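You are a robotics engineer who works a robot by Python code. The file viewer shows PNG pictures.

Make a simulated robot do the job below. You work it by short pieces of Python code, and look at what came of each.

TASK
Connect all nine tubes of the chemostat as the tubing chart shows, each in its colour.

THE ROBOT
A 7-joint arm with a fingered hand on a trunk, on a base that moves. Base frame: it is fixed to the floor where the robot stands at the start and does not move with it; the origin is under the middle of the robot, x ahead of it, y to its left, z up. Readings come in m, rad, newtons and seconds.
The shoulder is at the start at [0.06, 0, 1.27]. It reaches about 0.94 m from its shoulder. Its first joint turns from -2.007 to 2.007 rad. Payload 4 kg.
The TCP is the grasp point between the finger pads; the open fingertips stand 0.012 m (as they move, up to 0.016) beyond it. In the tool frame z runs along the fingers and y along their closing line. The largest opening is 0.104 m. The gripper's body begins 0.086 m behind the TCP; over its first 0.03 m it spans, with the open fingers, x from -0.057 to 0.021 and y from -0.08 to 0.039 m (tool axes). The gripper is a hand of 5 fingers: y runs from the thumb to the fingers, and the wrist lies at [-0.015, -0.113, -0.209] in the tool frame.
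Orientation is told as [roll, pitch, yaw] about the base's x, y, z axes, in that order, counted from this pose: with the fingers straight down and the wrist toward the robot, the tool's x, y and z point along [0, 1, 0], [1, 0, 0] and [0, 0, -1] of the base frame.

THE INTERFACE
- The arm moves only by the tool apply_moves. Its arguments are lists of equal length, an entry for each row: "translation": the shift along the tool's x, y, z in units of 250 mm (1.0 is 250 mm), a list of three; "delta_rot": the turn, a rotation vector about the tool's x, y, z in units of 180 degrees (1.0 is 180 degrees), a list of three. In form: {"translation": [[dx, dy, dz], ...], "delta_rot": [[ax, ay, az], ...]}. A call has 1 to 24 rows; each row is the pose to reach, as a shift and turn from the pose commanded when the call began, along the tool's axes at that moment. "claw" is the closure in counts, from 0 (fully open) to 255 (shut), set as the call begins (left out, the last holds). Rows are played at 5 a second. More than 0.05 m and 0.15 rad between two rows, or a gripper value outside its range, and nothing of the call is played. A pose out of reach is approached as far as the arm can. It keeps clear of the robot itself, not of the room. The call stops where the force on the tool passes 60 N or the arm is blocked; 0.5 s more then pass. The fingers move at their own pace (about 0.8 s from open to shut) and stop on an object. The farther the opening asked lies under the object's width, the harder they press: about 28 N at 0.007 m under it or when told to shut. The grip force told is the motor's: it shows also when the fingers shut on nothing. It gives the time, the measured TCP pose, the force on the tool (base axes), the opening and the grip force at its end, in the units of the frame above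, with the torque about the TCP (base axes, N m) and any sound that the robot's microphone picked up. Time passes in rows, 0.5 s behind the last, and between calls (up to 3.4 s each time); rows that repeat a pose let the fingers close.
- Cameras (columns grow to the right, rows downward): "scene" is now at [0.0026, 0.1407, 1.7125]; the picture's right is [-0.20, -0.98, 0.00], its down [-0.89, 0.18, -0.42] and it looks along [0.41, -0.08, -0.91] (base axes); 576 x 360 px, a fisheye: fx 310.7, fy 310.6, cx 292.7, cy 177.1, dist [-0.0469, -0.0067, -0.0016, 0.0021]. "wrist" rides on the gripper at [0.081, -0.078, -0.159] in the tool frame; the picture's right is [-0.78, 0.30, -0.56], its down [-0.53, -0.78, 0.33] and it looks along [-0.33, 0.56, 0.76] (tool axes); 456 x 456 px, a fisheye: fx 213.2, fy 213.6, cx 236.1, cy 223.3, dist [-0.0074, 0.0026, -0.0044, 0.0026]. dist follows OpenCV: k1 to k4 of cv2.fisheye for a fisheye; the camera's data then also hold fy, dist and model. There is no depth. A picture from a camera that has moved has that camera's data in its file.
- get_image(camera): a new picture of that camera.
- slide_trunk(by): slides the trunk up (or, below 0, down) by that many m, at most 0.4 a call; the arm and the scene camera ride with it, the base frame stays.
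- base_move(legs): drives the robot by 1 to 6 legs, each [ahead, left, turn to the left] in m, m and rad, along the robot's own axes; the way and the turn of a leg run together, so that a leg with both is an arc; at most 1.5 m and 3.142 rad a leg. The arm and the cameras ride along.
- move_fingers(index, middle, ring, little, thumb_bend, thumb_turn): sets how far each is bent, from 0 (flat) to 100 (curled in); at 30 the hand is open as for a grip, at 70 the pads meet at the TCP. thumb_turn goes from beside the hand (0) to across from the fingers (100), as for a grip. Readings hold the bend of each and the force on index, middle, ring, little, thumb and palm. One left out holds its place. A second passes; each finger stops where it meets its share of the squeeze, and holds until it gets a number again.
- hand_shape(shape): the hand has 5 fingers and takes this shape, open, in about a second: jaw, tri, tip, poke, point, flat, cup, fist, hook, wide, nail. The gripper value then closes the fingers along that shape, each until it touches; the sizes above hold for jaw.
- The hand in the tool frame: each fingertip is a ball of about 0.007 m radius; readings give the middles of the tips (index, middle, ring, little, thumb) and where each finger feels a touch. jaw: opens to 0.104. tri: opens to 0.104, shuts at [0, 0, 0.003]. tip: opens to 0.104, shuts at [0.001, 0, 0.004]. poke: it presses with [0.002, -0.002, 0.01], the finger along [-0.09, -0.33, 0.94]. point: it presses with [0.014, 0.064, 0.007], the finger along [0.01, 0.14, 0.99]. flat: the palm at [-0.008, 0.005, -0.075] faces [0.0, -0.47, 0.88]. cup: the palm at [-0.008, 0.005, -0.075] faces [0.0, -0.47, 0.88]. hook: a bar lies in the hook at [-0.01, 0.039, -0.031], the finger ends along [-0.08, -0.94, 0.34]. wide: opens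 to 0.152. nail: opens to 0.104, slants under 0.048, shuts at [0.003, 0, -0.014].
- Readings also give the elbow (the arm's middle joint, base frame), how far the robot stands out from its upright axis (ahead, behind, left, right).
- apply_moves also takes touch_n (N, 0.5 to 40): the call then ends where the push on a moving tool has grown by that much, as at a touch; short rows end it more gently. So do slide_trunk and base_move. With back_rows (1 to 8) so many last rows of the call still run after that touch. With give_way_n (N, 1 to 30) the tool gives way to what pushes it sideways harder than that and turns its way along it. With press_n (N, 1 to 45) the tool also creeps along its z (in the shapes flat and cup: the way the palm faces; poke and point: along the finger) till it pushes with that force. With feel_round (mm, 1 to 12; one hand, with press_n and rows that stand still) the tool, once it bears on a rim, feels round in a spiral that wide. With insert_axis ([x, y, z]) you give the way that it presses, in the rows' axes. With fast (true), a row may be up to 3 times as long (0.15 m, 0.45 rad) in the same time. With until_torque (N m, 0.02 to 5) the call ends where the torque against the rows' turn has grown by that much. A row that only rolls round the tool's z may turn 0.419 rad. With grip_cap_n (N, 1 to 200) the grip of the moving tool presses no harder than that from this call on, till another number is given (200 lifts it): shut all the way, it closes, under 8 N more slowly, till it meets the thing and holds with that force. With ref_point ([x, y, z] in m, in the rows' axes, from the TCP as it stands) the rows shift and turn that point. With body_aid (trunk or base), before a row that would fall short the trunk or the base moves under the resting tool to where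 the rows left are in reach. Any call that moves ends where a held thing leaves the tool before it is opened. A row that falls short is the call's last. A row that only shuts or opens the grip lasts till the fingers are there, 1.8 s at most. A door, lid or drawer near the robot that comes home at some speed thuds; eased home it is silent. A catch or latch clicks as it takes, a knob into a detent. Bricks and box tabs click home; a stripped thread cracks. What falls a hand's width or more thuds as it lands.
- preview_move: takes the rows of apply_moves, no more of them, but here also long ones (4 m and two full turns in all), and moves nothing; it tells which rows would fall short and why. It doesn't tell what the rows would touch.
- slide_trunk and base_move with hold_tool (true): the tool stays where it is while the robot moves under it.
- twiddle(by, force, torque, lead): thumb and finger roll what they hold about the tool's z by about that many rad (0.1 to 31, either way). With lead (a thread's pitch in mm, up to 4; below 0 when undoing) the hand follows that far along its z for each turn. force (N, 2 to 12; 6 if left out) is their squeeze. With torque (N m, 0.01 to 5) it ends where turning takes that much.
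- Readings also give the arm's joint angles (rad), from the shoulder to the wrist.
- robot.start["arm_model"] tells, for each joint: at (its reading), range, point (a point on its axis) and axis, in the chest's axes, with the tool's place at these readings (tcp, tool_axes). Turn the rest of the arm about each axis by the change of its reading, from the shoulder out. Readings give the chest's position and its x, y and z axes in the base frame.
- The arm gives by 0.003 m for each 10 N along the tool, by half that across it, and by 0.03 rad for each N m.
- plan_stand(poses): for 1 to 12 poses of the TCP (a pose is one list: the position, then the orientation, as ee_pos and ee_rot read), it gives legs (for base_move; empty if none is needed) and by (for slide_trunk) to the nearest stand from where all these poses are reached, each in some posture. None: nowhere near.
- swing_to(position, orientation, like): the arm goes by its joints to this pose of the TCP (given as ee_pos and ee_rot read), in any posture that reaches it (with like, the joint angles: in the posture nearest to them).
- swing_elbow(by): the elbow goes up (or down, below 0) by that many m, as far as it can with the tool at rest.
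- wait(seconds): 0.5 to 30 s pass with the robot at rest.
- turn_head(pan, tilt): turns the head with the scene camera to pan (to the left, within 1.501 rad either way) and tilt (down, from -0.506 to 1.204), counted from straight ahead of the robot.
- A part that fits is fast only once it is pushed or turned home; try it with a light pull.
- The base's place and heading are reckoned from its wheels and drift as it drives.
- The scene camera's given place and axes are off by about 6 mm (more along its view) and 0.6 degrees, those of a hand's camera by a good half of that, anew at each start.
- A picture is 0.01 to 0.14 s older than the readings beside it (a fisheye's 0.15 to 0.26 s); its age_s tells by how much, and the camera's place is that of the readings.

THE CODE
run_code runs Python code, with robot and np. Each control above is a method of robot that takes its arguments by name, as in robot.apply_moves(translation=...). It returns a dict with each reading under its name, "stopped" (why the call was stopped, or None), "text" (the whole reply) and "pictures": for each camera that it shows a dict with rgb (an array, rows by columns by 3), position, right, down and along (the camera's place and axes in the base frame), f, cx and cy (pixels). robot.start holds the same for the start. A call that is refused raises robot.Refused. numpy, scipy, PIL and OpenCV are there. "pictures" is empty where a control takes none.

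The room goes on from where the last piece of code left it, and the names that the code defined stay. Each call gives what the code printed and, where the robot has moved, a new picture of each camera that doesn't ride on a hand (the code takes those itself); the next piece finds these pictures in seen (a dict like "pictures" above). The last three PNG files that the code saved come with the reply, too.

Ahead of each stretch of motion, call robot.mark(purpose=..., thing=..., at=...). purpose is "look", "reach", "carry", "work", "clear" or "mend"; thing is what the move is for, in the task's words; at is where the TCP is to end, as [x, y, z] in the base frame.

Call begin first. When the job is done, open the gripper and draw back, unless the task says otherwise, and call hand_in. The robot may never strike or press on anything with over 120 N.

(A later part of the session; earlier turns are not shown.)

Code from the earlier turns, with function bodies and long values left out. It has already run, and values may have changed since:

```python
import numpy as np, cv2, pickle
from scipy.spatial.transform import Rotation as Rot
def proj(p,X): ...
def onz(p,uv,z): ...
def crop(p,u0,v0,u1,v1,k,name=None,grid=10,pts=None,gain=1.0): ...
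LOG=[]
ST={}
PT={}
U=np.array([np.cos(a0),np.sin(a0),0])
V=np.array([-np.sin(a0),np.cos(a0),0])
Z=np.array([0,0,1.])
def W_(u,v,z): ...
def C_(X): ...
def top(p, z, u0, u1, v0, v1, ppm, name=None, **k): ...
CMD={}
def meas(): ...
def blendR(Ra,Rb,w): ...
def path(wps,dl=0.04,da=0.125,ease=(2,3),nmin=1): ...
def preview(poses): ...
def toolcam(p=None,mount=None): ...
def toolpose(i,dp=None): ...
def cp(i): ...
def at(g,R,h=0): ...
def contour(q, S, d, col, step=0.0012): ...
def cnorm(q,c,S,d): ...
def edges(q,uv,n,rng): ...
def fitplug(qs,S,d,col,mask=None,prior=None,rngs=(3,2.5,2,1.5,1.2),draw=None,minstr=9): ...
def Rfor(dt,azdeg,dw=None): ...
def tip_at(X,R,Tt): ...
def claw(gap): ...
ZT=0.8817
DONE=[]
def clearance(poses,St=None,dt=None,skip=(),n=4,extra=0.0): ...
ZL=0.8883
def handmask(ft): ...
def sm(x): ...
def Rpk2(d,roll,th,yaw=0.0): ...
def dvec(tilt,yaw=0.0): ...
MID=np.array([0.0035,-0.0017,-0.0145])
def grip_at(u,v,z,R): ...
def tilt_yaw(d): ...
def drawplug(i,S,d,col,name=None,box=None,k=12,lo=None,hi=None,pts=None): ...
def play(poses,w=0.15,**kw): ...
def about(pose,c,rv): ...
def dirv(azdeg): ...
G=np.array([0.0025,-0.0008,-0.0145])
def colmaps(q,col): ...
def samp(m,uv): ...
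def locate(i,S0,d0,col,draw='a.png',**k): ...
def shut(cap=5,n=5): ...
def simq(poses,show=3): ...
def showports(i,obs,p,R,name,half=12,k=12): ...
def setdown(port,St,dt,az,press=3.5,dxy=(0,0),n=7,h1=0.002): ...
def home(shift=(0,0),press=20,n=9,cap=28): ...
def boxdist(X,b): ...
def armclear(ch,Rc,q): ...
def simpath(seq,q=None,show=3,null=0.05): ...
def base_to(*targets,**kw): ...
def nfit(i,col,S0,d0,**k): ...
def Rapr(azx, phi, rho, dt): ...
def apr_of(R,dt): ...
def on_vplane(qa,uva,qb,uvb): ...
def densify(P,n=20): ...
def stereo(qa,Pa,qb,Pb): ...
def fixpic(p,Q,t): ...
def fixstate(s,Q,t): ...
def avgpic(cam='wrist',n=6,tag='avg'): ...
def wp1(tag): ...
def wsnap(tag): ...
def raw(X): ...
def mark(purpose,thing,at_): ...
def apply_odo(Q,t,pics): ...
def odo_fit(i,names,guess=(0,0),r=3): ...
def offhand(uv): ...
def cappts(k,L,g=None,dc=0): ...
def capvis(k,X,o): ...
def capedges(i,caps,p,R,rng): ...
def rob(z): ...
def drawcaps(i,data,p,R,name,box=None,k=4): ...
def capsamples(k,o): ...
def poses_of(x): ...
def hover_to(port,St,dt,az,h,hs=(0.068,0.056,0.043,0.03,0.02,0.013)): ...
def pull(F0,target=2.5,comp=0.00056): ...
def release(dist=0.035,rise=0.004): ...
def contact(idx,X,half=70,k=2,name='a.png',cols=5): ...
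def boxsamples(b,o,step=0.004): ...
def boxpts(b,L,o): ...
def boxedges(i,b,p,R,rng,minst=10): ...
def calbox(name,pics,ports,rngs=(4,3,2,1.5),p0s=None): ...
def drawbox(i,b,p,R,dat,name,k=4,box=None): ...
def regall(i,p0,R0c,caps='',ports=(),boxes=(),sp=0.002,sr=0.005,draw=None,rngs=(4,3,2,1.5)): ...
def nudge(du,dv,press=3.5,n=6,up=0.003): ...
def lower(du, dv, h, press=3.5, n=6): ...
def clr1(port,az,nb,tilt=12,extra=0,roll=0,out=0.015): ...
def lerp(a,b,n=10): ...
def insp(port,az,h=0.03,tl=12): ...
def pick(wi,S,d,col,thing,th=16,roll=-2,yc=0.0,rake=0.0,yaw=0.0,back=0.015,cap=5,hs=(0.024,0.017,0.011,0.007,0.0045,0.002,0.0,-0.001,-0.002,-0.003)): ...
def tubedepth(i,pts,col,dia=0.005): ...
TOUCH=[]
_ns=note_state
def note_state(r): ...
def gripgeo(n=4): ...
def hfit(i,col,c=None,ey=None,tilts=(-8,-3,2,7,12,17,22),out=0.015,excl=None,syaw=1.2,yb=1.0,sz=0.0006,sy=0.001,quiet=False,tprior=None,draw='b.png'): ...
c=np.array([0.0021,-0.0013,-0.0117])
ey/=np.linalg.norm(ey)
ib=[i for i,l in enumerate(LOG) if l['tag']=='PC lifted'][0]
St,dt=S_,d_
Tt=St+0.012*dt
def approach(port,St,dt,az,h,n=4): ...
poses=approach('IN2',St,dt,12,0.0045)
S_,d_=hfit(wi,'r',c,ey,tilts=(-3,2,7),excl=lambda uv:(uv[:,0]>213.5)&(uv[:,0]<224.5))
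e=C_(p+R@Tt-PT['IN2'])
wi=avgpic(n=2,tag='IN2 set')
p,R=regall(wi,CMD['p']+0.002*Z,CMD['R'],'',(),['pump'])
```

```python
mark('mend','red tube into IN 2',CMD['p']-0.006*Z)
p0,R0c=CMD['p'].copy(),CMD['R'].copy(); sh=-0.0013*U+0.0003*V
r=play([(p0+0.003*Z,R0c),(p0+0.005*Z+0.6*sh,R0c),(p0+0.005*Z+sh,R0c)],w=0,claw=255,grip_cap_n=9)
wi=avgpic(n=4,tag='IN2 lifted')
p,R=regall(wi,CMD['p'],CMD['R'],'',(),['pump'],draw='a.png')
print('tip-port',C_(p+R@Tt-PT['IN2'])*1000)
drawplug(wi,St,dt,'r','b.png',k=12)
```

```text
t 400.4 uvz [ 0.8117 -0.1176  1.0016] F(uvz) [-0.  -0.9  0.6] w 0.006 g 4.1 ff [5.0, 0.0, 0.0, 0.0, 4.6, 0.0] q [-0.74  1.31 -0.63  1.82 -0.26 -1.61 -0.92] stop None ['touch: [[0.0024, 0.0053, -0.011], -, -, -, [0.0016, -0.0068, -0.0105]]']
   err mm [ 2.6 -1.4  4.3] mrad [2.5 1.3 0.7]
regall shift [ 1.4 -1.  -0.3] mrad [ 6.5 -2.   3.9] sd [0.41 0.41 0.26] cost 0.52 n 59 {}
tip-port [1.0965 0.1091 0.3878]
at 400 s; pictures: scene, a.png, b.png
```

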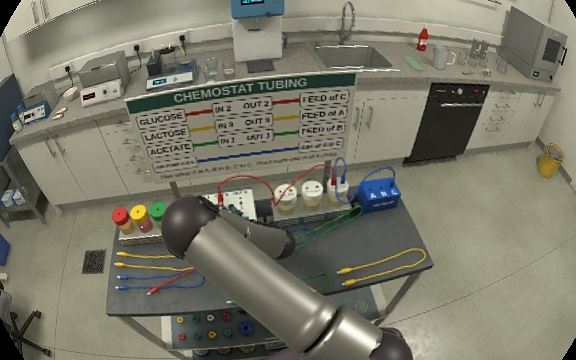

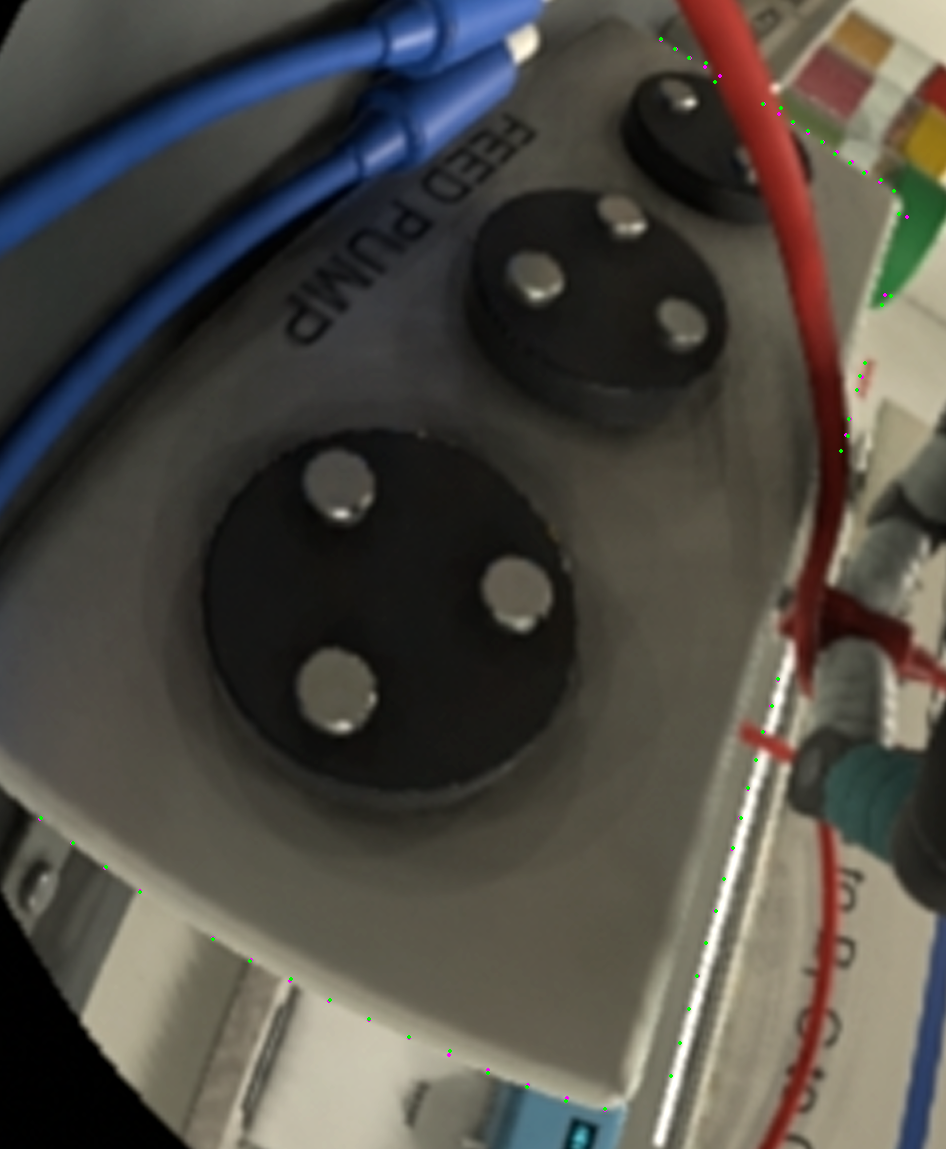

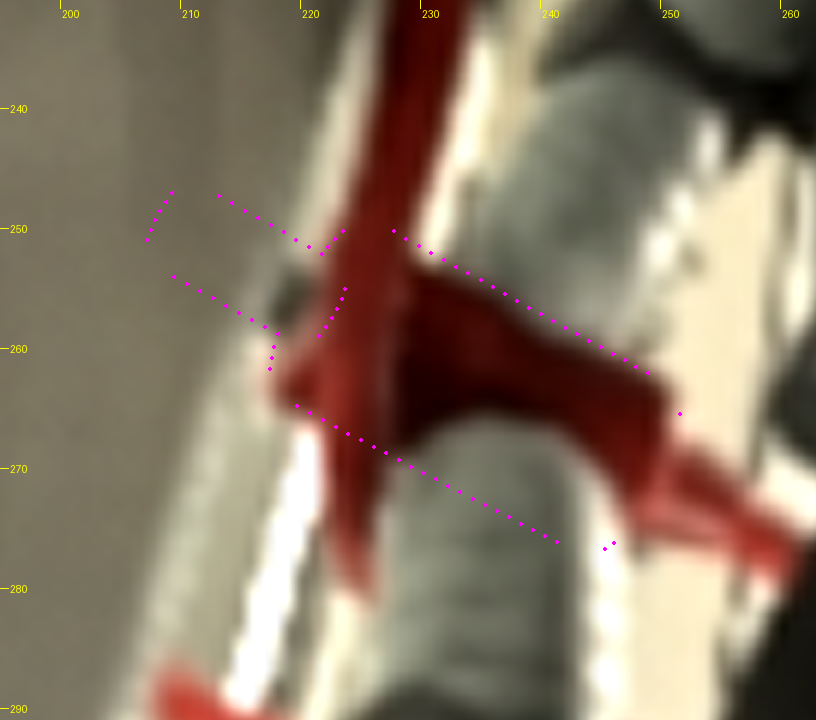

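```python
ex=lambda uv:((uv[:,0]>221)&(uv[:,0]<231.5))|(uv[:,0]<217)
S_,d_=hfit(wi,'r',np.array([0.002,-0.001,-0.0107]),ey,tilts=(0,3,6,9),out=0.014,excl=ex)
_off=offhand
def offhand2(uv): return _off(uv)&~((uv[:,1]>240)&(uv[:,0]>185))
offhand=offhand2
p,R=regall(wi,CMD['p']+0.002*Z,CMD['R'],'',(),['pump'],draw='a.png',rngs=(5,4,3,2,1.5)); print('tip-port',C_(p+R@(S_+0.012*d_)-PT['IN2'])*1000,C_(R@d_))
offhand=_off
pm,Rm=meas(); print('by readings',C_(pm+Rm@(S_+0.012*d_)-PT['IN2'])*1000)
for i in range(199,wi+1):
    if LOG[i]['cam']=='wrist':
        p0,R0c=toolpose(i)[:2]; pp,RR=regall(i,p0,R0c,'',(),['pump']); print('   ',i,LOG[i]['tag'],C_(pp-np.array(LOG[i]['st']['ee_pos']))*1000)
```

```text
start 0: tilt 8.0 yaw -0.9 out 13.9 tip [27.6 -3.1 -6.3] prior [-0.5  0.2 -0.1  0. ] score 0.40
  start 3: tilt 8.0 yaw -0.9 out 13.9 tip [27.6 -3.1 -6.3] prior [-0.5  0.2 -0.1  0. ] score 0.39
  start 6: tilt 8.0 yaw -0.9 out 13.9 tip [27.6 -3.  -6.3] prior [-0.4  0.2 -0.1  0. ] score 0.39
  start 9: tilt 8.1 yaw -0.9 out 13.9 tip [27.6 -3.1 -6.3] prior [-0.4  0.2 -0.1  0. ] score 0.41
best tilt 8.0 yaw -0.9 tip [27.6 -3.  -6.3] score 0.39
regall shift [ 1.6 -0.7  0.4] mrad [2.  0.3 0.8] sd [0.43 0.39 0.22] cost 0.51 n 54 {}
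tip-port [3.6398 0.7772 3.7184] [ 0.061   0.0028 -0.9981]
by readings [4.6824 0.0422 5.5846]
regall shift [ 0.1  0.3 -1.4] mrad [ 0.1 -3.2  4.8] sd [0.22 0.18 0.07] cost 0.24 n 131 {}
    199 IN2 high [-0.2466  0.5234 -1.4027]
regall shift [-0.6  1.7 -2.1] mrad [ 0.3 -2.7  0.6] sd [0.43 0.34 0.14] cost 0.65 n 108 {}
    201 IN2 near [-1.5539  2.3981 -2.3683]
regall shift [-0.5  1.7 -2.1] mrad [ 0.3 -2.6  0.6] sd [0.43 0.34 0.14] cost 0.66 n 107 {}
    202 IN2 near2 [-1.4618  2.3996 -2.3659]
regall shift [-1.3  2.5 -2.1] mrad [ 2.2 -1.2  1.3] sd [0.43 0.26 0.13] cost 0.38 n 105 {}
    204 IN2 near3 [-1.6004  2.5884 -2.4831]
regall shift [-1.1  0.5  0.2] mrad [-1.6  1.8  0.6] sd [0.47 0.43 0.2 ] cost 0.50 n 70 {}
    205 IN2 near4 [-1.2926  1.3444 -1.0658]
regall shift [ 0.1  0.3 -1.7] mrad [2.7 1.  3.9] sd [0.41 0.38 0.22] cost 0.53 n 67 {}
    206 IN2 set [-1.5376  0.4411 -1.4692]
regall shift [-0.6  0.5 -1.6] mrad [-9.4  1.1 -7.4] sd [0.44 0.4  0.22] cost 0.65 n 71 {}
    207 IN2 lifted [-1.5691  1.0647 -1.1639]
at 400 s; pictures: b.png, a.png
```

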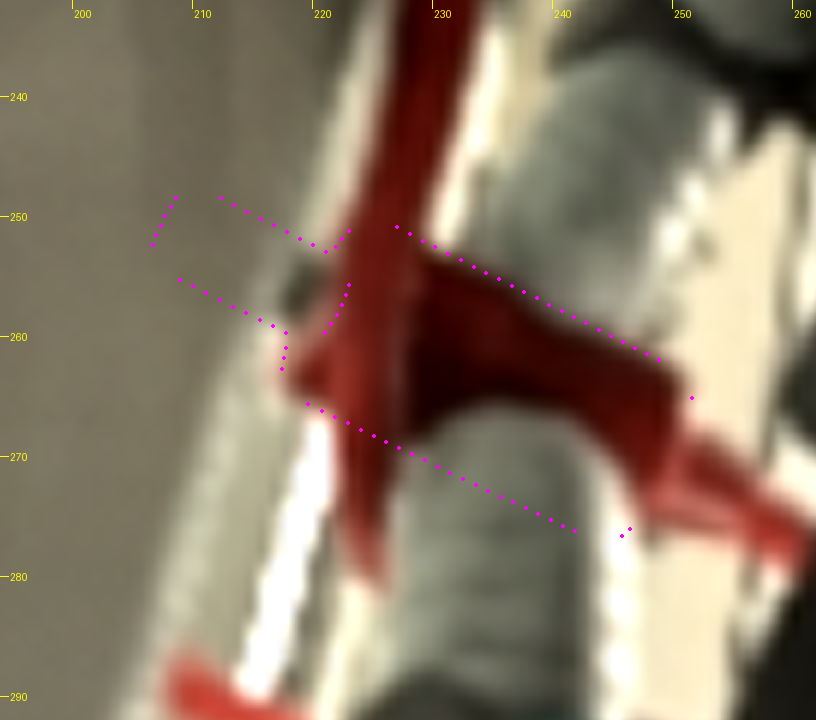

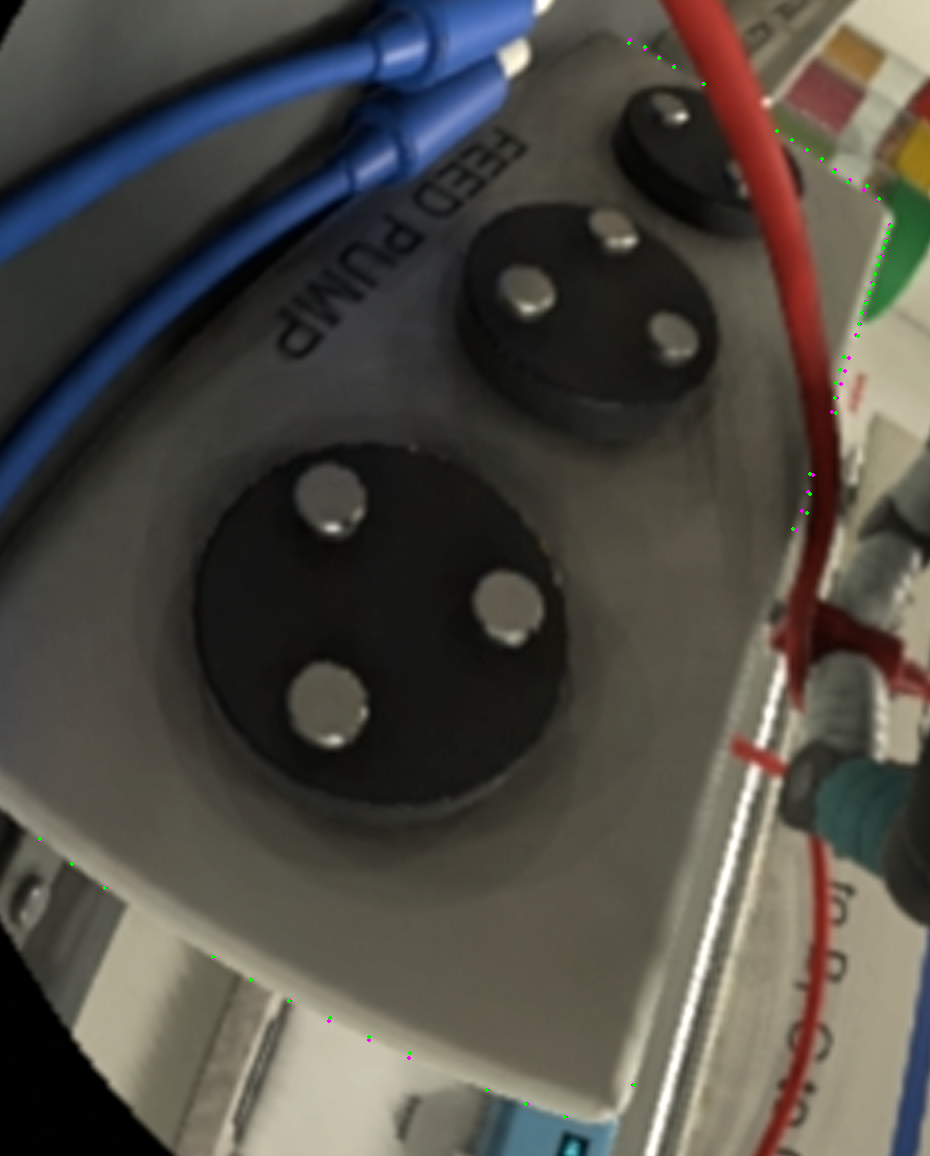

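```python
St,dt=S_,d_; Tt=St+0.012*dt
mark('work','red tube into IN 2',CMD['p']-0.016*Z)
p0,R0c=CMD['p'].copy(),CMD['R'].copy(); sh=-0.003*U-0.0006*V; z0=meas()[0][2]
r=play([(p0+0.6*sh,R0c),(p0+sh,R0c),(p0+sh-0.001*Z,R0c),(p0+sh-0.0025*Z,R0c)]+[(p0+sh-0.0035*Z,R0c)]*6,press_n=3,insert_axis=((-Z)@CMD['R']).tolist())
print('sank',(z0-meas()[0][2])*1000,r['fingertips'][0],r['fingertips'][4])
wi=avgpic(n=3,tag='IN2 set2')
offhand=offhand2
p,R=regall(wi,meas()[0]+np.array([-1.5,1.2,-1.4])@np.array([U,V,Z])/1000,CMD['R'],'',(),['pump']); offhand=_off
print('tip-port',C_(p+R@Tt-PT['IN2'])*1000)
drawplug(wi,St,dt,'r','b.png',k=12)
```

```text
t 402.6 uvz [ 0.8075 -0.1182  0.9949] F(uvz) [-0.6 -0.1  2.7] w 0.0053 g 8.7 ff [8.8, 0.0, 0.0, 0.1, 8.4, 0.0] q [-0.74  1.33 -0.62  1.82 -0.26 -1.62 -0.93] stop None ['mean force: [-0.77, 0.08, 2.71]', 'touch: [[0.0013, 0.0051, -0.0096], -, -, -, [-0.0004, -0.0072, -0.0093]]']
sank 6.700000000000039 [0.0037, 0.0097, -0.0126] [0.0016, -0.0134, -0.0154]
regall shift [ 0.2 -0.1 -1.3] mrad [ 1.2 -2.   2.3] sd [0.51 0.38 0.24] cost 0.71 n 56 {}
tip-port [-0.6395  0.4195 -3.8627]
at 403 s; pictures: scene, b.png
```

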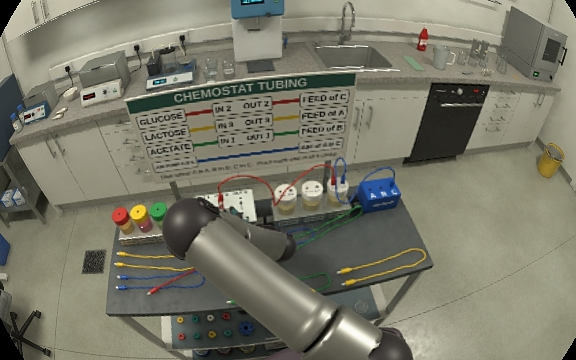

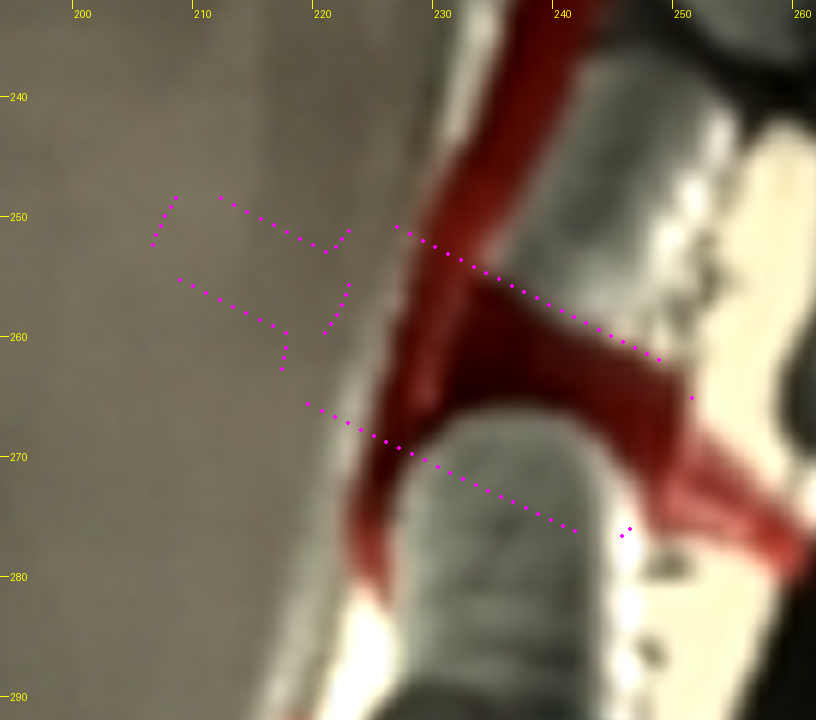

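```python
CMD['p']=p.copy()
def rollpress(port,az,roll,press,cap,shift=(0,0),pitch=0,n=8,piv=0.015,nr=4):
    ps=(CMD['p'].copy(),CMD['R'].copy()); c_=ps[0]+ps[1]@MID+(piv-0.015)*Z; rv=np.radians(roll)*dirv(az)+np.radians(pitch)*dirv(az+90); poses=[]
    for j in range(n):
        f=float(sm((j+1)/nr)); pp,RR=about(ps,c_,rv*f); poses.append((pp+f*(shift[0]*U+shift[1]*V),RR))
    pm,Rm=meas(); z0=(pm+ps[1]@MID)[2]
    r=play(poses,press_n=press,insert_axis=((-Z)@CMD['R']).tolist(),claw=255,grip_cap_n=cap)
    pm,Rm=meas(); F=np.array(r['contact_force']); M=np.array(r['torque'])-np.cross(CMD['R']@MID,F)
    print('sank %.1f'%((z0-(pm+CMD['R']@MID)[2])*1000),r['fingertips'][0],r['fingertips'][4],'M about grip uvz',np.round(C_(M),3),'heard',r.get('heard')); return r
r=rollpress('IN2',12,2.5,6,11,shift=(0.0,0.0),n=7)
wi=avgpic(n=3,tag='IN2 press')
drawplug(wi,St,dt,'r','b.png',k=12)
```

```text
t 404.2 uvz [ 0.8083 -0.1175  0.9923] F(uvz) [ 0.1 -1.1  3.8] w 0.0052 g 11.4 ff [10.2, 0.0, 0.1, 0.1, 9.8, 0.0] q [-0.72  1.34 -0.6   1.8  -0.25 -1.65 -0.91] stop None ['mean force: [-0.03, -0.06, 3.35]', 'touch: [[0.0025, 0.0045, -0.0092], -, -, -, [0.0013, -0.0065, -0.0104]]']
sank 2.7 [0.0036, 0.0091, -0.0134] [0.0, -0.0124, -0.015] M about grip uvz [-0.015 -0.007 -0.006] heard None
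at 404 s; pictures: scene, b.png
```

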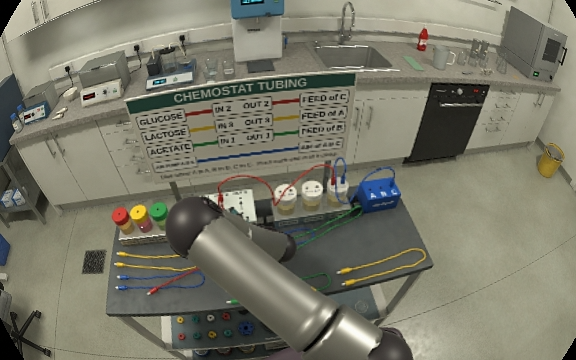

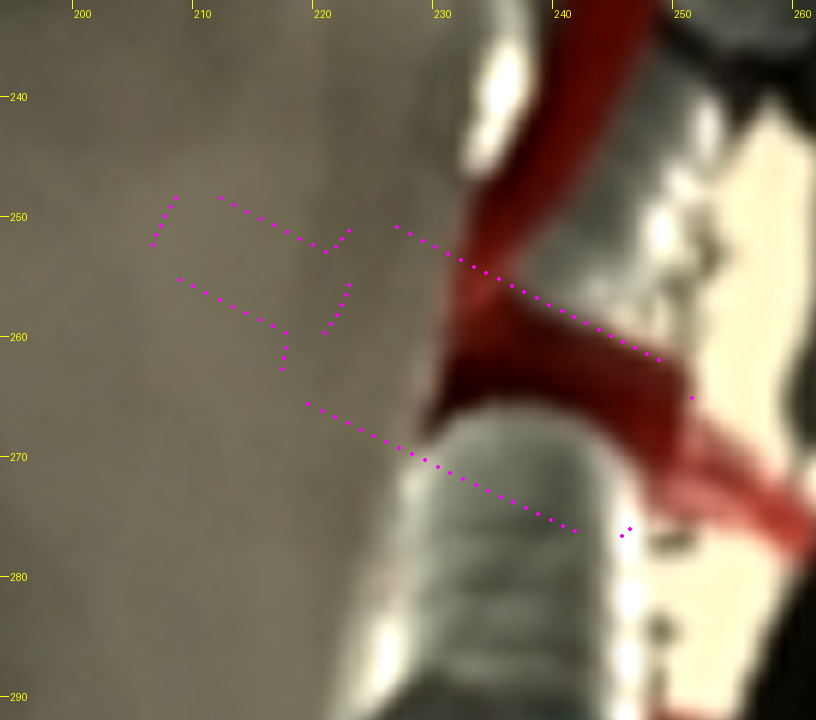

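```python
clearance([about((p-0.009*Z,CMD['R']),PT['IN2']+0.015*Z,np.radians(2)*dirv(12))],n=3)
r=rollpress('IN2',12,2.0,20,22,shift=(0.0,0.0),n=8)
wi=avgpic(n=2,tag='IN2 home')
drawplug(wi,St,dt,'r','b.png',k=12)
```

```text
clearance: ['table/cam row0 -1mm', 'pump/tprox row0 2mm', 'plug OUT2/ttip row0 53mm']
t 406.2 uvz [ 0.8082 -0.117   0.9826] F(uvz) [-0.9 -1.5 16.7] w 0.0035 g 22.5 ff [20.0, 0.0, 0.0, 0.1, 21.4, 0.0] q [-0.7   1.38 -0.57  1.77 -0.23 -1.67 -0.91] stop None ['mean force: [-0.12, -1.19, 12.65]', 'touch: [[0.0015, 0.0054, -0.0079], -, -, -, [-0.0032, -0.0064, -0.0098]]', 'heard: snap']
sank 9.8 [0.0027, 0.009, -0.0123] [-0.002, -0.0125, -0.0156] M about grip uvz [ 0.075 -0.032 -0.007] heard snap
at 406 s; pictures: scene, b.png
```

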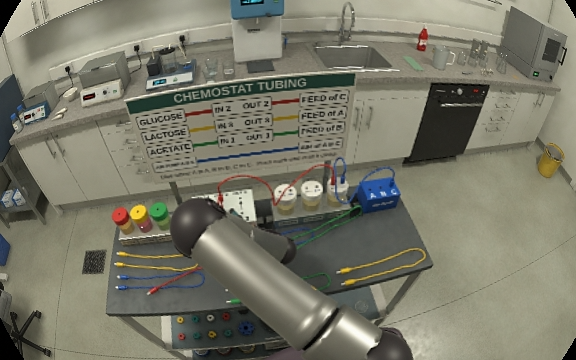

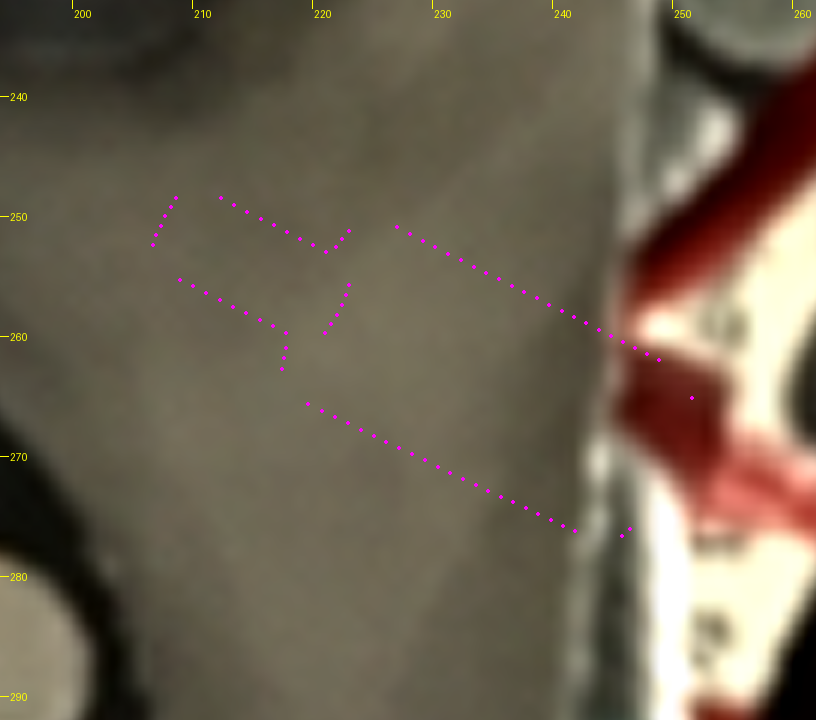

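```python
def pull(F0,target=2.5,comp=0.00068,unroll=0,az=0):
    h=comp*(F0+target)+0.0005; ps=(CMD['p'].copy(),CMD['R'].copy()); z0=meas()[0][2]; c_=ps[0]+ps[1]@MID; poses=[]
    for f in (0.2,0.45,0.7,0.85,1,1,1):
        pp,RR=about(ps,c_,-np.radians(unroll)*f*dirv(az)); poses.append((pp+h*f*Z,RR))
    r=play(poses,claw=255,grip_cap_n=9,w=0)
    print('rose %.1f'%((meas()[0][2]-z0)*1000),r.get('heard'),'mean F',r['mean force'],r['fingertips'][0])
    CMD['p'][2]=meas()[0][2]-0.0012-0.00055*r['contact_force'][2]; return r
mark('work','light pull on the red tube at IN 2',CMD['p']+0.004*Z)
r=pull(17.5,unroll=3,az=12); DONE.append('IN2')
si=avgpic('scene',6)
top(cp(si),ZL,0.52,0.80,-0.1,0.32,3000,'a.png',grid=0.02,gain=1.3)
S,d=locate(si,W_(0.61,0.16,ZL),dirv(130),'r',draw='b.png',mask=False,rng=0.02,daz=21,sz=0.001,sd_=0.08)
```

```text
t 407.7 uvz [ 0.8073 -0.1176  0.9897] F(uvz) [ 0.1  0.2 -5.6] w 0.0047 g 9.7 ff [9.5, 0.0, 0.0, 0.0, 9.8, 0.0] q [-0.72  1.35 -0.6   1.8  -0.25 -1.64 -0.92] stop None ['mean force: [0.78, -0.5, -5.33]', 'touch: [[0.0012, 0.0041, -0.0096], -, -, -, [0.002, -0.0078, -0.0095]]']
   err mm [ 1.1 -0.4 -6.9] mrad [1.  1.5 0.7]
rose 7.1 None mean F [0.78, -0.5, -5.33] [0.0043, 0.0086, -0.0125]
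search score 0.68
lying S [0.6007 0.1422 0.8883] az 114.0 el 0.1 cost 0.55
at 408 s; pictures: scene, a.png, b.png
```

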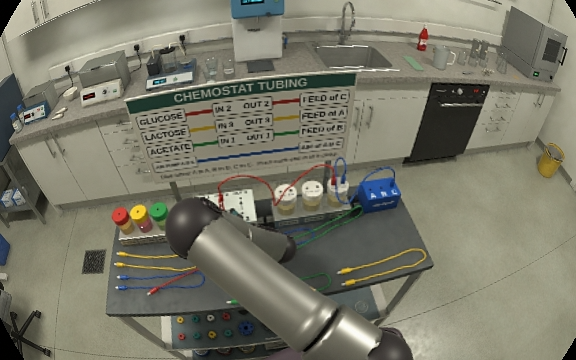

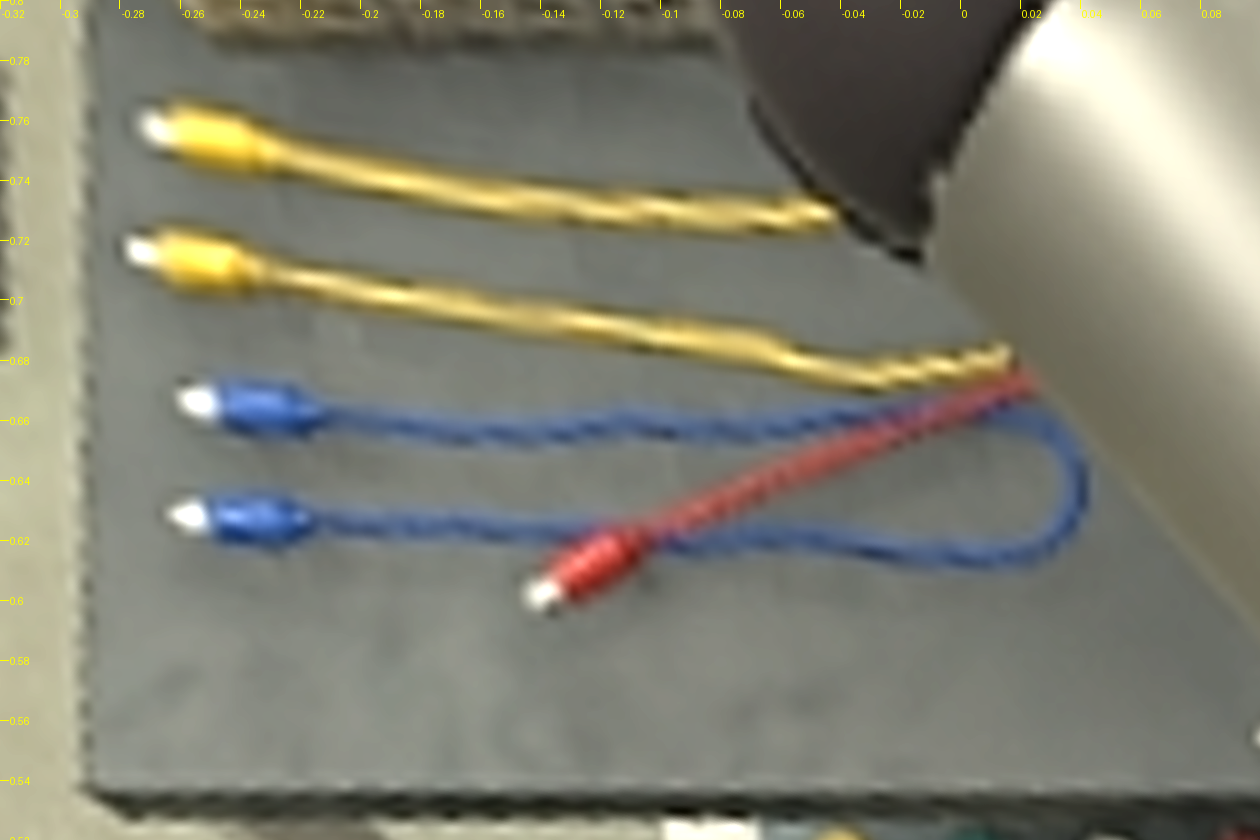

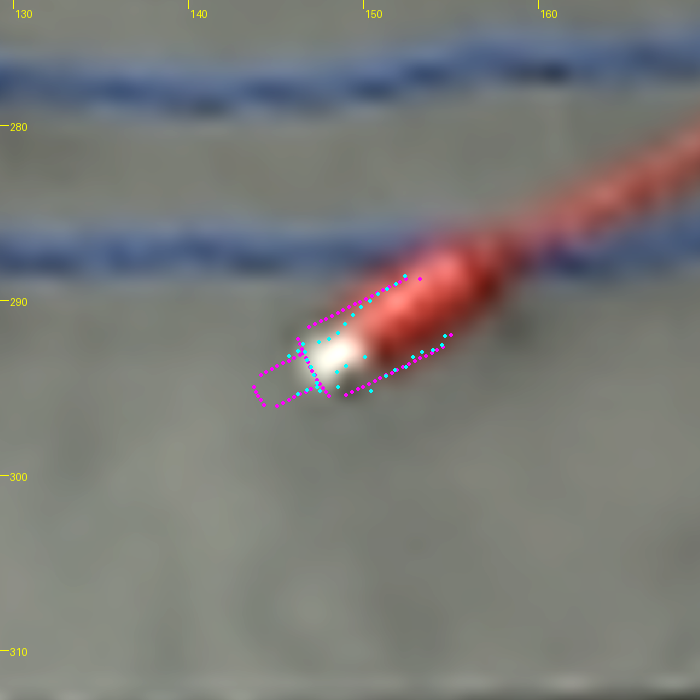

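```python
S=W_(0.605,0.133,ZL); d=dirv(118)
Rp=Rpk2(d,-2,19); g=S-0.015*d; hov=at(g,Rp,0.028)
mark('clear','red tube at IN 2',CMD['p']-0.04*CMD['R'][:,2])
R0c=CMD['R'].copy(); p0=CMD['p'].copy()
r=play([(p0-0.003*Z,R0c),(p0-0.004*Z,R0c)],claw=claw(0.019),w=0)
wps=[(p0-0.035*R0c[:,2]+0.012*Z,R0c),grip_at(0.70,-0.07,1.035,blendR(R0c,Rp,0.25)),grip_at(0.625,0.09,0.98,blendR(R0c,Rp,0.9)),hov]
poses=path(wps,dl=0.035,da=0.135,ease=(2,2)); print(len(poses)); clearance(poses[1:]); r=preview(poses)
mark('reach','red tube, other plug',at(g,Rp)[0])
r=play(poses,w=0.8)
wi=avgpic(n=3,tag='hover r1a'); print(ST['fingertips'])
S,d=locate(wi,S,d,'r',rng=0.012,daz=18,sz=0.001,sd_=0.08)
crop(cp(wi),0,0,456,456,2.2,'w.png',grid=50,gain=1.1)
```

```text
t 408.6 uvz [ 0.8074 -0.1187  0.9862] F(uvz) [0.5 1.  1.2] w 0.0213 g 0.1 ff [0.1, 0.0, 0.0, 0.0, 0.0, 0.0] q [-0.72  1.36 -0.6   1.79 -0.24 -1.65 -0.93] stop None []
   err mm [ 0.1 -1.1 -1.4] mrad [ 1.1 -1.7 -0.1]
20
clearance: ['plug IN2/itip row0 23mm', 'table/cam row0 23mm', 'pump/tprox row0 24mm', 'plug OUT2/ttip row0 81mm']
20 rows; every row is in reach
fingertips at the last pose, as now bent (base frame): [[0.542, 0.356, 0.914], [0.544, 0.325, 0.943], [0.555, 0.311, 0.945], [0.564, 0.301, 0.948], [0.518, 0.328, 0.913]]
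t 413.1 uvz [0.6113 0.121  0.899 ] F(uvz) [-0.4  0.1 -0.2] w 0.0195 g 0.1 ff [0.0, 0.1, 0.0, 0.1, 0.0, 0.0] q [-0.69  1.06  0.22  1.67  0.28 -0.35  0.05] stop None []
   err mm [-0.8 -1.4 -2.8] mrad [ 0.7 -4.  -0.2]
[[0.0025, 0.0177, -0.0142], [-0.009, -0.0032, -0.0472], [-0.0251, -0.0077, -0.0554], [-0.0367, -0.0084, -0.0623], [0.003, -0.0167, -0.0153]]
search score 1.29
lying S [0.604  0.134  0.8871] az 116.6 el -6.2 cost 0.47
at 413 s; pictures: scene, a.png, w.png
```

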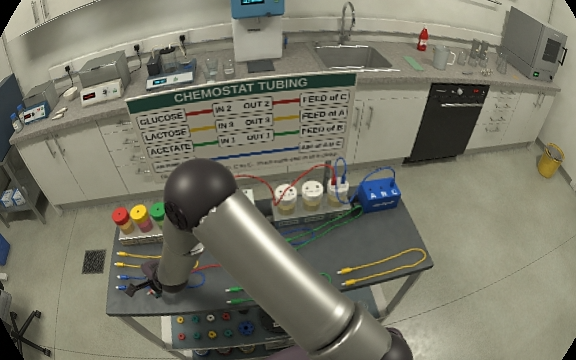

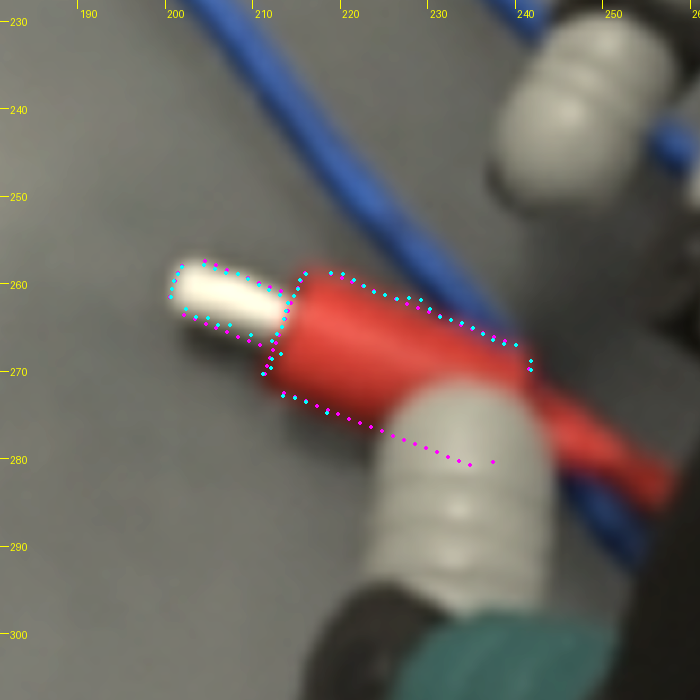

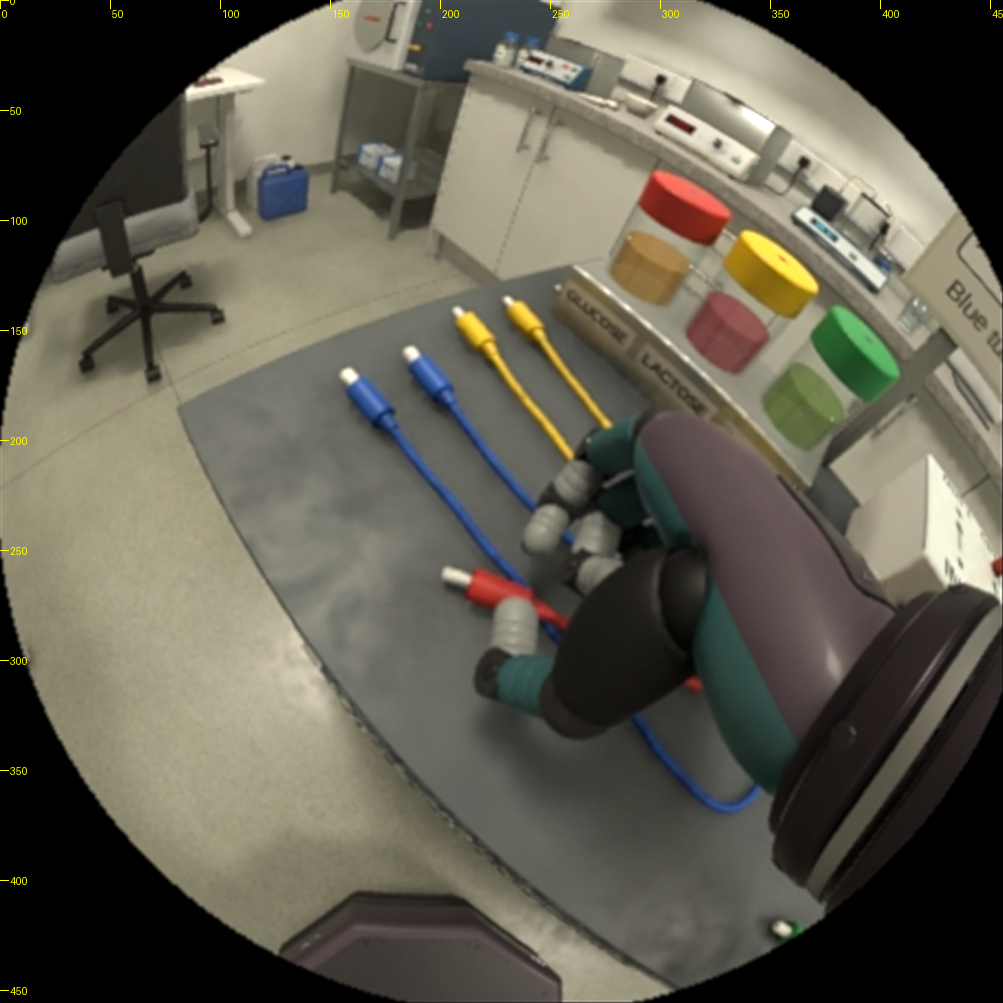

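```python
Bl=np.array([onz(cp(wi),uv,ZT+0.0025).reshape(3) for uv in [(209,234),(215,241.5),(228,257),(235,265)]]); print(C_(Bl))
dh=d*[1,1,0]; dh/=np.linalg.norm(dh); ey_=np.cross(dh,Z); g0=S-0.0145*dh
print('blue tube in plug frame (along, lateral) mm',np.round(np.c_[(Bl-g0)@dh,(Bl-g0)@ey_]*1000,1))
def pick(wi,S,d,col,thing,th=16,roll=-2,yc=0.0,rake=0.0,rh=(0.007,0.0005),yaw=0.0,back=0.015,cap=5,prof=None):
    p,R=toolpose(wi)[:2]; CMD['p']=p.copy(); CMD['R']=blendR(CMD['R'],R,0.5)
    d=d*[1,1,0]; d/=np.linalg.norm(d)
    Rp=Rpk2(d,roll,th,yaw); ey=Rp[:,1]*[1,1,0]; ey/=np.linalg.norm(ey)
    g=S-back*d+yc*ey; g[2]=0.8888
    if prof is None: prof=[(h,rake*np.clip((rh[0]-h)/(rh[0]-rh[1]),0,1)) for h in (0.024,0.017,0.011,0.007,0.0045,0.002,0.0,-0.001,-0.002,-0.003)]
    rake=prof[-1][1]; mark('reach',thing,at(g-rake*ey,Rp)[0])
    R0c=CMD['R'].copy(); h0=CMD['p']+R0c@G-g; poses=[]
    for h,rk in [x for x in prof if x[0]<h0[2]-0.002]:
        f=float(np.clip((h0[2]-h)/max(h0[2]-0.015,0.004),0,1)); poses.append(at(g+(1-f)*h0*[1,1,0]-rk*ey,blendR(R0c,Rp,f),h))
    r=play(poses,touch_n=2.5,w=0); p,R=meas(); off=C_(p+R@G-g+rake*ey); print('pinch centre off goal mm',np.round(off*1000,1),r.get('touch'))
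    if off[2]>0.0028: print('TOO HIGH, not closing'); return None
    r=shut(cap); i=avgpic(n=2,tag='shut '+thing)
    c_,e_=gripgeo(1); print('contact middle',np.round(c_*1000,1))
    St,dt=hfit(i,col,c_,e_,tilts=(th,th+4),out=back,tprior=(th+2,3),syaw=2.5); return i,St,dt
prof=[(0.02,0),(0.014,0),(0.009,0),(0.0065,0.002),(0.006,0.006),(0.0055,0.0095),(0.004,0.012),(0.002,0.013),(0,0.013),(-0.001,0.013),(-0.002,0.013),(-0.003,0.013)]
res=pick(wi,S,d,'r','red tube, other plug',th=17,roll=-2,yc=-0.0025,back=0.0145,prof=prof)
if res: wi,St,dt=res
crop(cp(wp1('x')),100,120,340,360,4,'w.png',grid=50,gain=1.1)
```

```text
[[0.6226 0.1612 0.8842]
 [0.6221 0.1516 0.8842]
 [0.6213 0.132  0.8842]
 [0.621  0.1219 0.8842]]
blue tube in plug frame (along, lateral) mm [[30.5 28.8]
 [22.1 24. ]
 [ 4.9 14.5]
 [-4.   9.8]]
t 416.3 uvz [0.5963 0.1181 0.8743] F(uvz) [-0.4  0.6  1.8] w 0.0192 g 0.0 ff [0.0, 0.1, 0.1, 0.0, 1.8, 0.0] q [-0.77  1.1   0.17  1.68  0.35 -0.4   0.05] stop stopped in row 12: the force on the tool changed by as much as was asked; the commanded pose now lies on the row's line, as far along as the tool got ['touch: [-, -, -, -, [-0.002, -0.02, -0.0068]]', "stopped in row 12: the force on the tool changed by as much as was asked; the commanded pose now lies on the row's line, as far along as the tool got"]
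pinch centre off goal mm [-0.7  1.7  0.1] [None, None, None, None, [-0.002, -0.02, -0.0068]]
t 418.6 uvz [0.597  0.1162 0.8732] F(uvz) [ 1.  -0.7  2.4] w 0.0084 g 4.9 ff [4.8, 0.0, 0.1, 0.0, 4.9, 0.0] q [-0.76  1.1   0.17  1.68  0.35 -0.4   0.06] stop None ['mean force: [0.13, -0.2, 2.64]', 'touch: [[0.0029, 0.0053, -0.0143], -, -, -, [0.0039, -0.0081, -0.0146]]']
[0.0048, 0.0107, -0.0134] [0.0032, -0.013, -0.0149] [[0.0029, 0.0053, -0.0143], None, None, None, [0.0039, -0.0081, -0.0146]]
contact middle [  3.4  -1.4 -14.4]
  start 17: tilt 20.8 yaw -5.9 out 16.9 tip [30.3 -5.7 -3.5] prior [-0.2  0.1 -0.8  0.6] score 1.57
  start 21: tilt 20.7 yaw -5.7 out 16.9 tip [30.2 -5.7 -3.5] prior [-0.2  0.1 -0.7  0.6] score 1.54
best tilt 20.7 yaw -5.7 tip [30.2 -5.7 -3.5] score 1.54
at 419 s; pictures: scene, b.png, w.png
```

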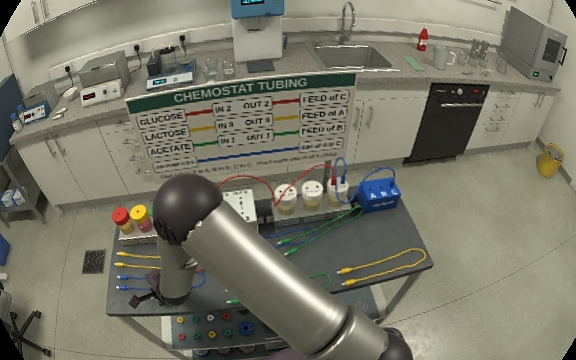

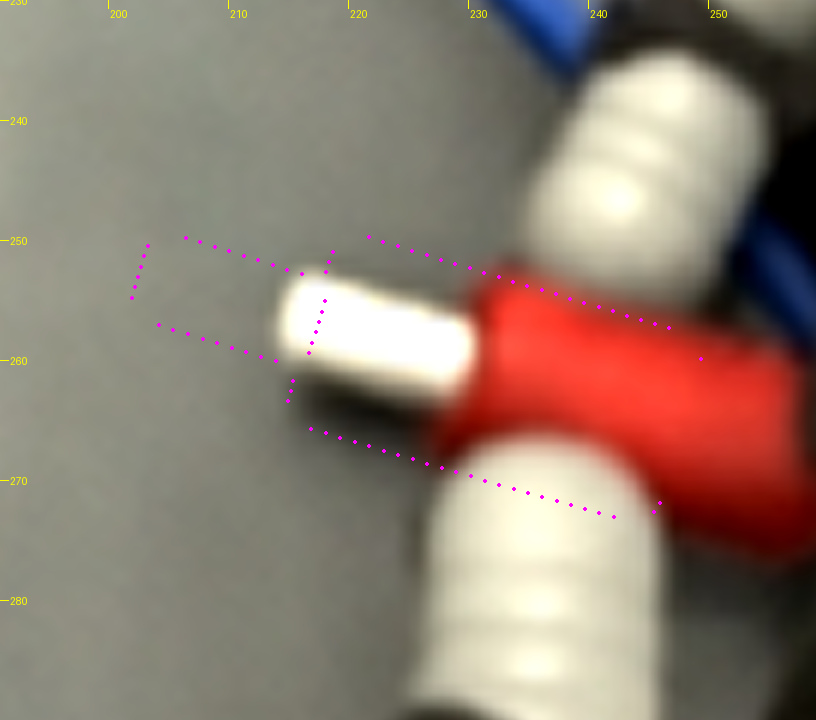

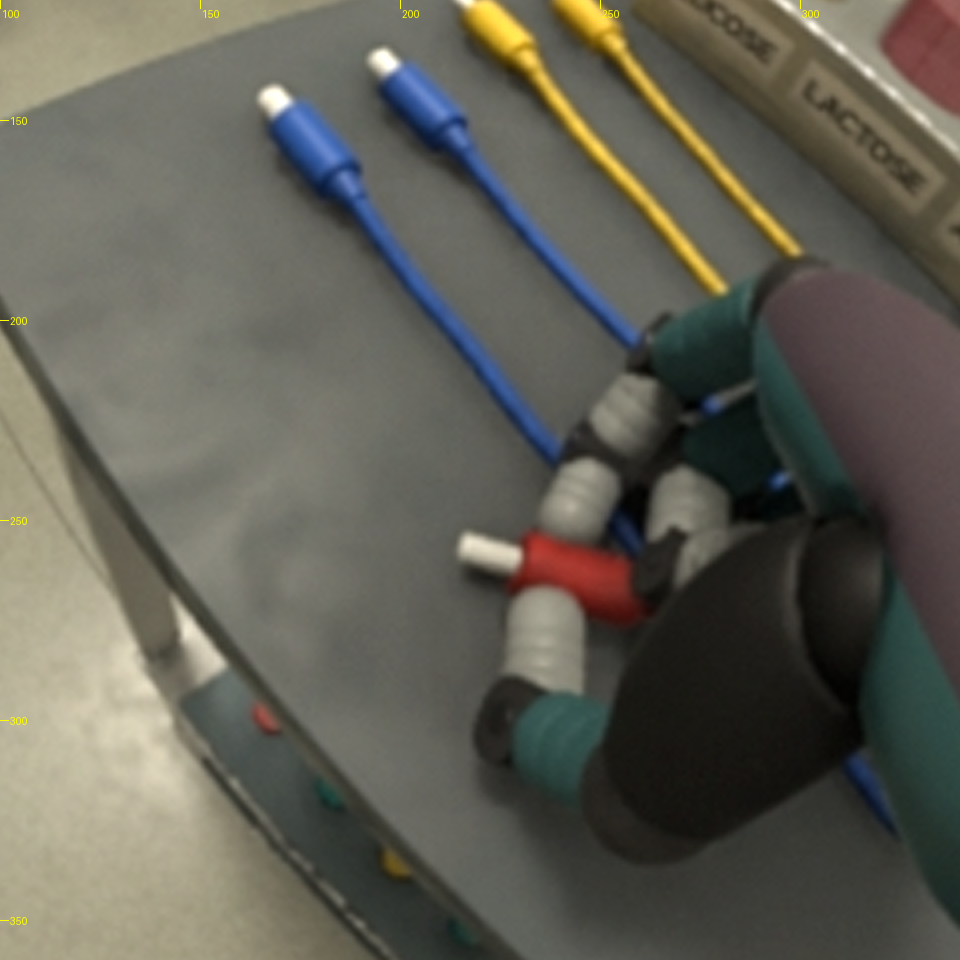

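```python
St,dt=hfit(wi,'r',*gripgeo(1),tilts=(17,21),out=0.007,tprior=(19,3),syaw=2.5,draw=None)
out=(St-gripgeo(1)[0])@dt; sh=-(0.0155-out)*(CMD['R']@dt)*[1,1,0]; print(out,C_(sh))
mark('mend','grip the red plug farther back',CMD['p']+sh)
p0,R0c=CMD['p'].copy(),CMD['R'].copy()
r=play([(p0+0.0015*Z,R0c),(p0+0.003*Z,R0c),(p0+0.003*Z+0.5*sh,R0c),(p0+0.003*Z+sh,R0c),(p0+0.0012*Z+sh,R0c)],claw=claw(0.017),w=0)
wi=avgpic(n=2,tag='regrip'); p,R=toolpose(wi)[:2]
S,d=locate(wi,p+R@(MID+0.0155*dt)*1,(R@dt)*[1,1,0]/np.linalg.norm((R@dt)[:2]),'r',rng=0.008,daz=12,sz=0.001,sd_=0.08)
print('in tool',(S-p)@R,'out',((S-p)@R-MID)@(d@R))
```

```text
start 17: tilt 21.8 yaw -5.4 out 6.8 tip [20.7 -4.4 -6.7] prior [-0.1  0.2 -0.6  0.9] score 0.67
  start 21: tilt 21.9 yaw -5.5 out 6.8 tip [20.7 -4.4 -6.7] prior [-0.1  0.2 -0.6  1. ] score 0.63
best tilt 21.9 yaw -5.5 tip [20.7 -4.4 -6.7] score 0.63
0.0071657881373140215 [ 0.0044 -0.007   0.    ]
t 420.2 uvz [0.6007 0.1103 0.8742] F(uvz) [0.4 1.  2.1] w 0.0176 g 0.0 ff [0.0, 0.1, 0.1, 0.0, 0.2, 0.0] q [-0.74  1.1   0.18  1.7   0.32 -0.41  0.06] stop None []
   err mm [-0.7  1.   1. ] mrad [1.5 3.1 2.7]
search score 1.49
lying S [0.5913 0.1209 0.8868] az 120.9 el -3.5 cost 0.43
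in tool [ 0.0168 -0.0033 -0.0089] out 0.014545753399332947
at 420 s; pictures: scene, a.png
```

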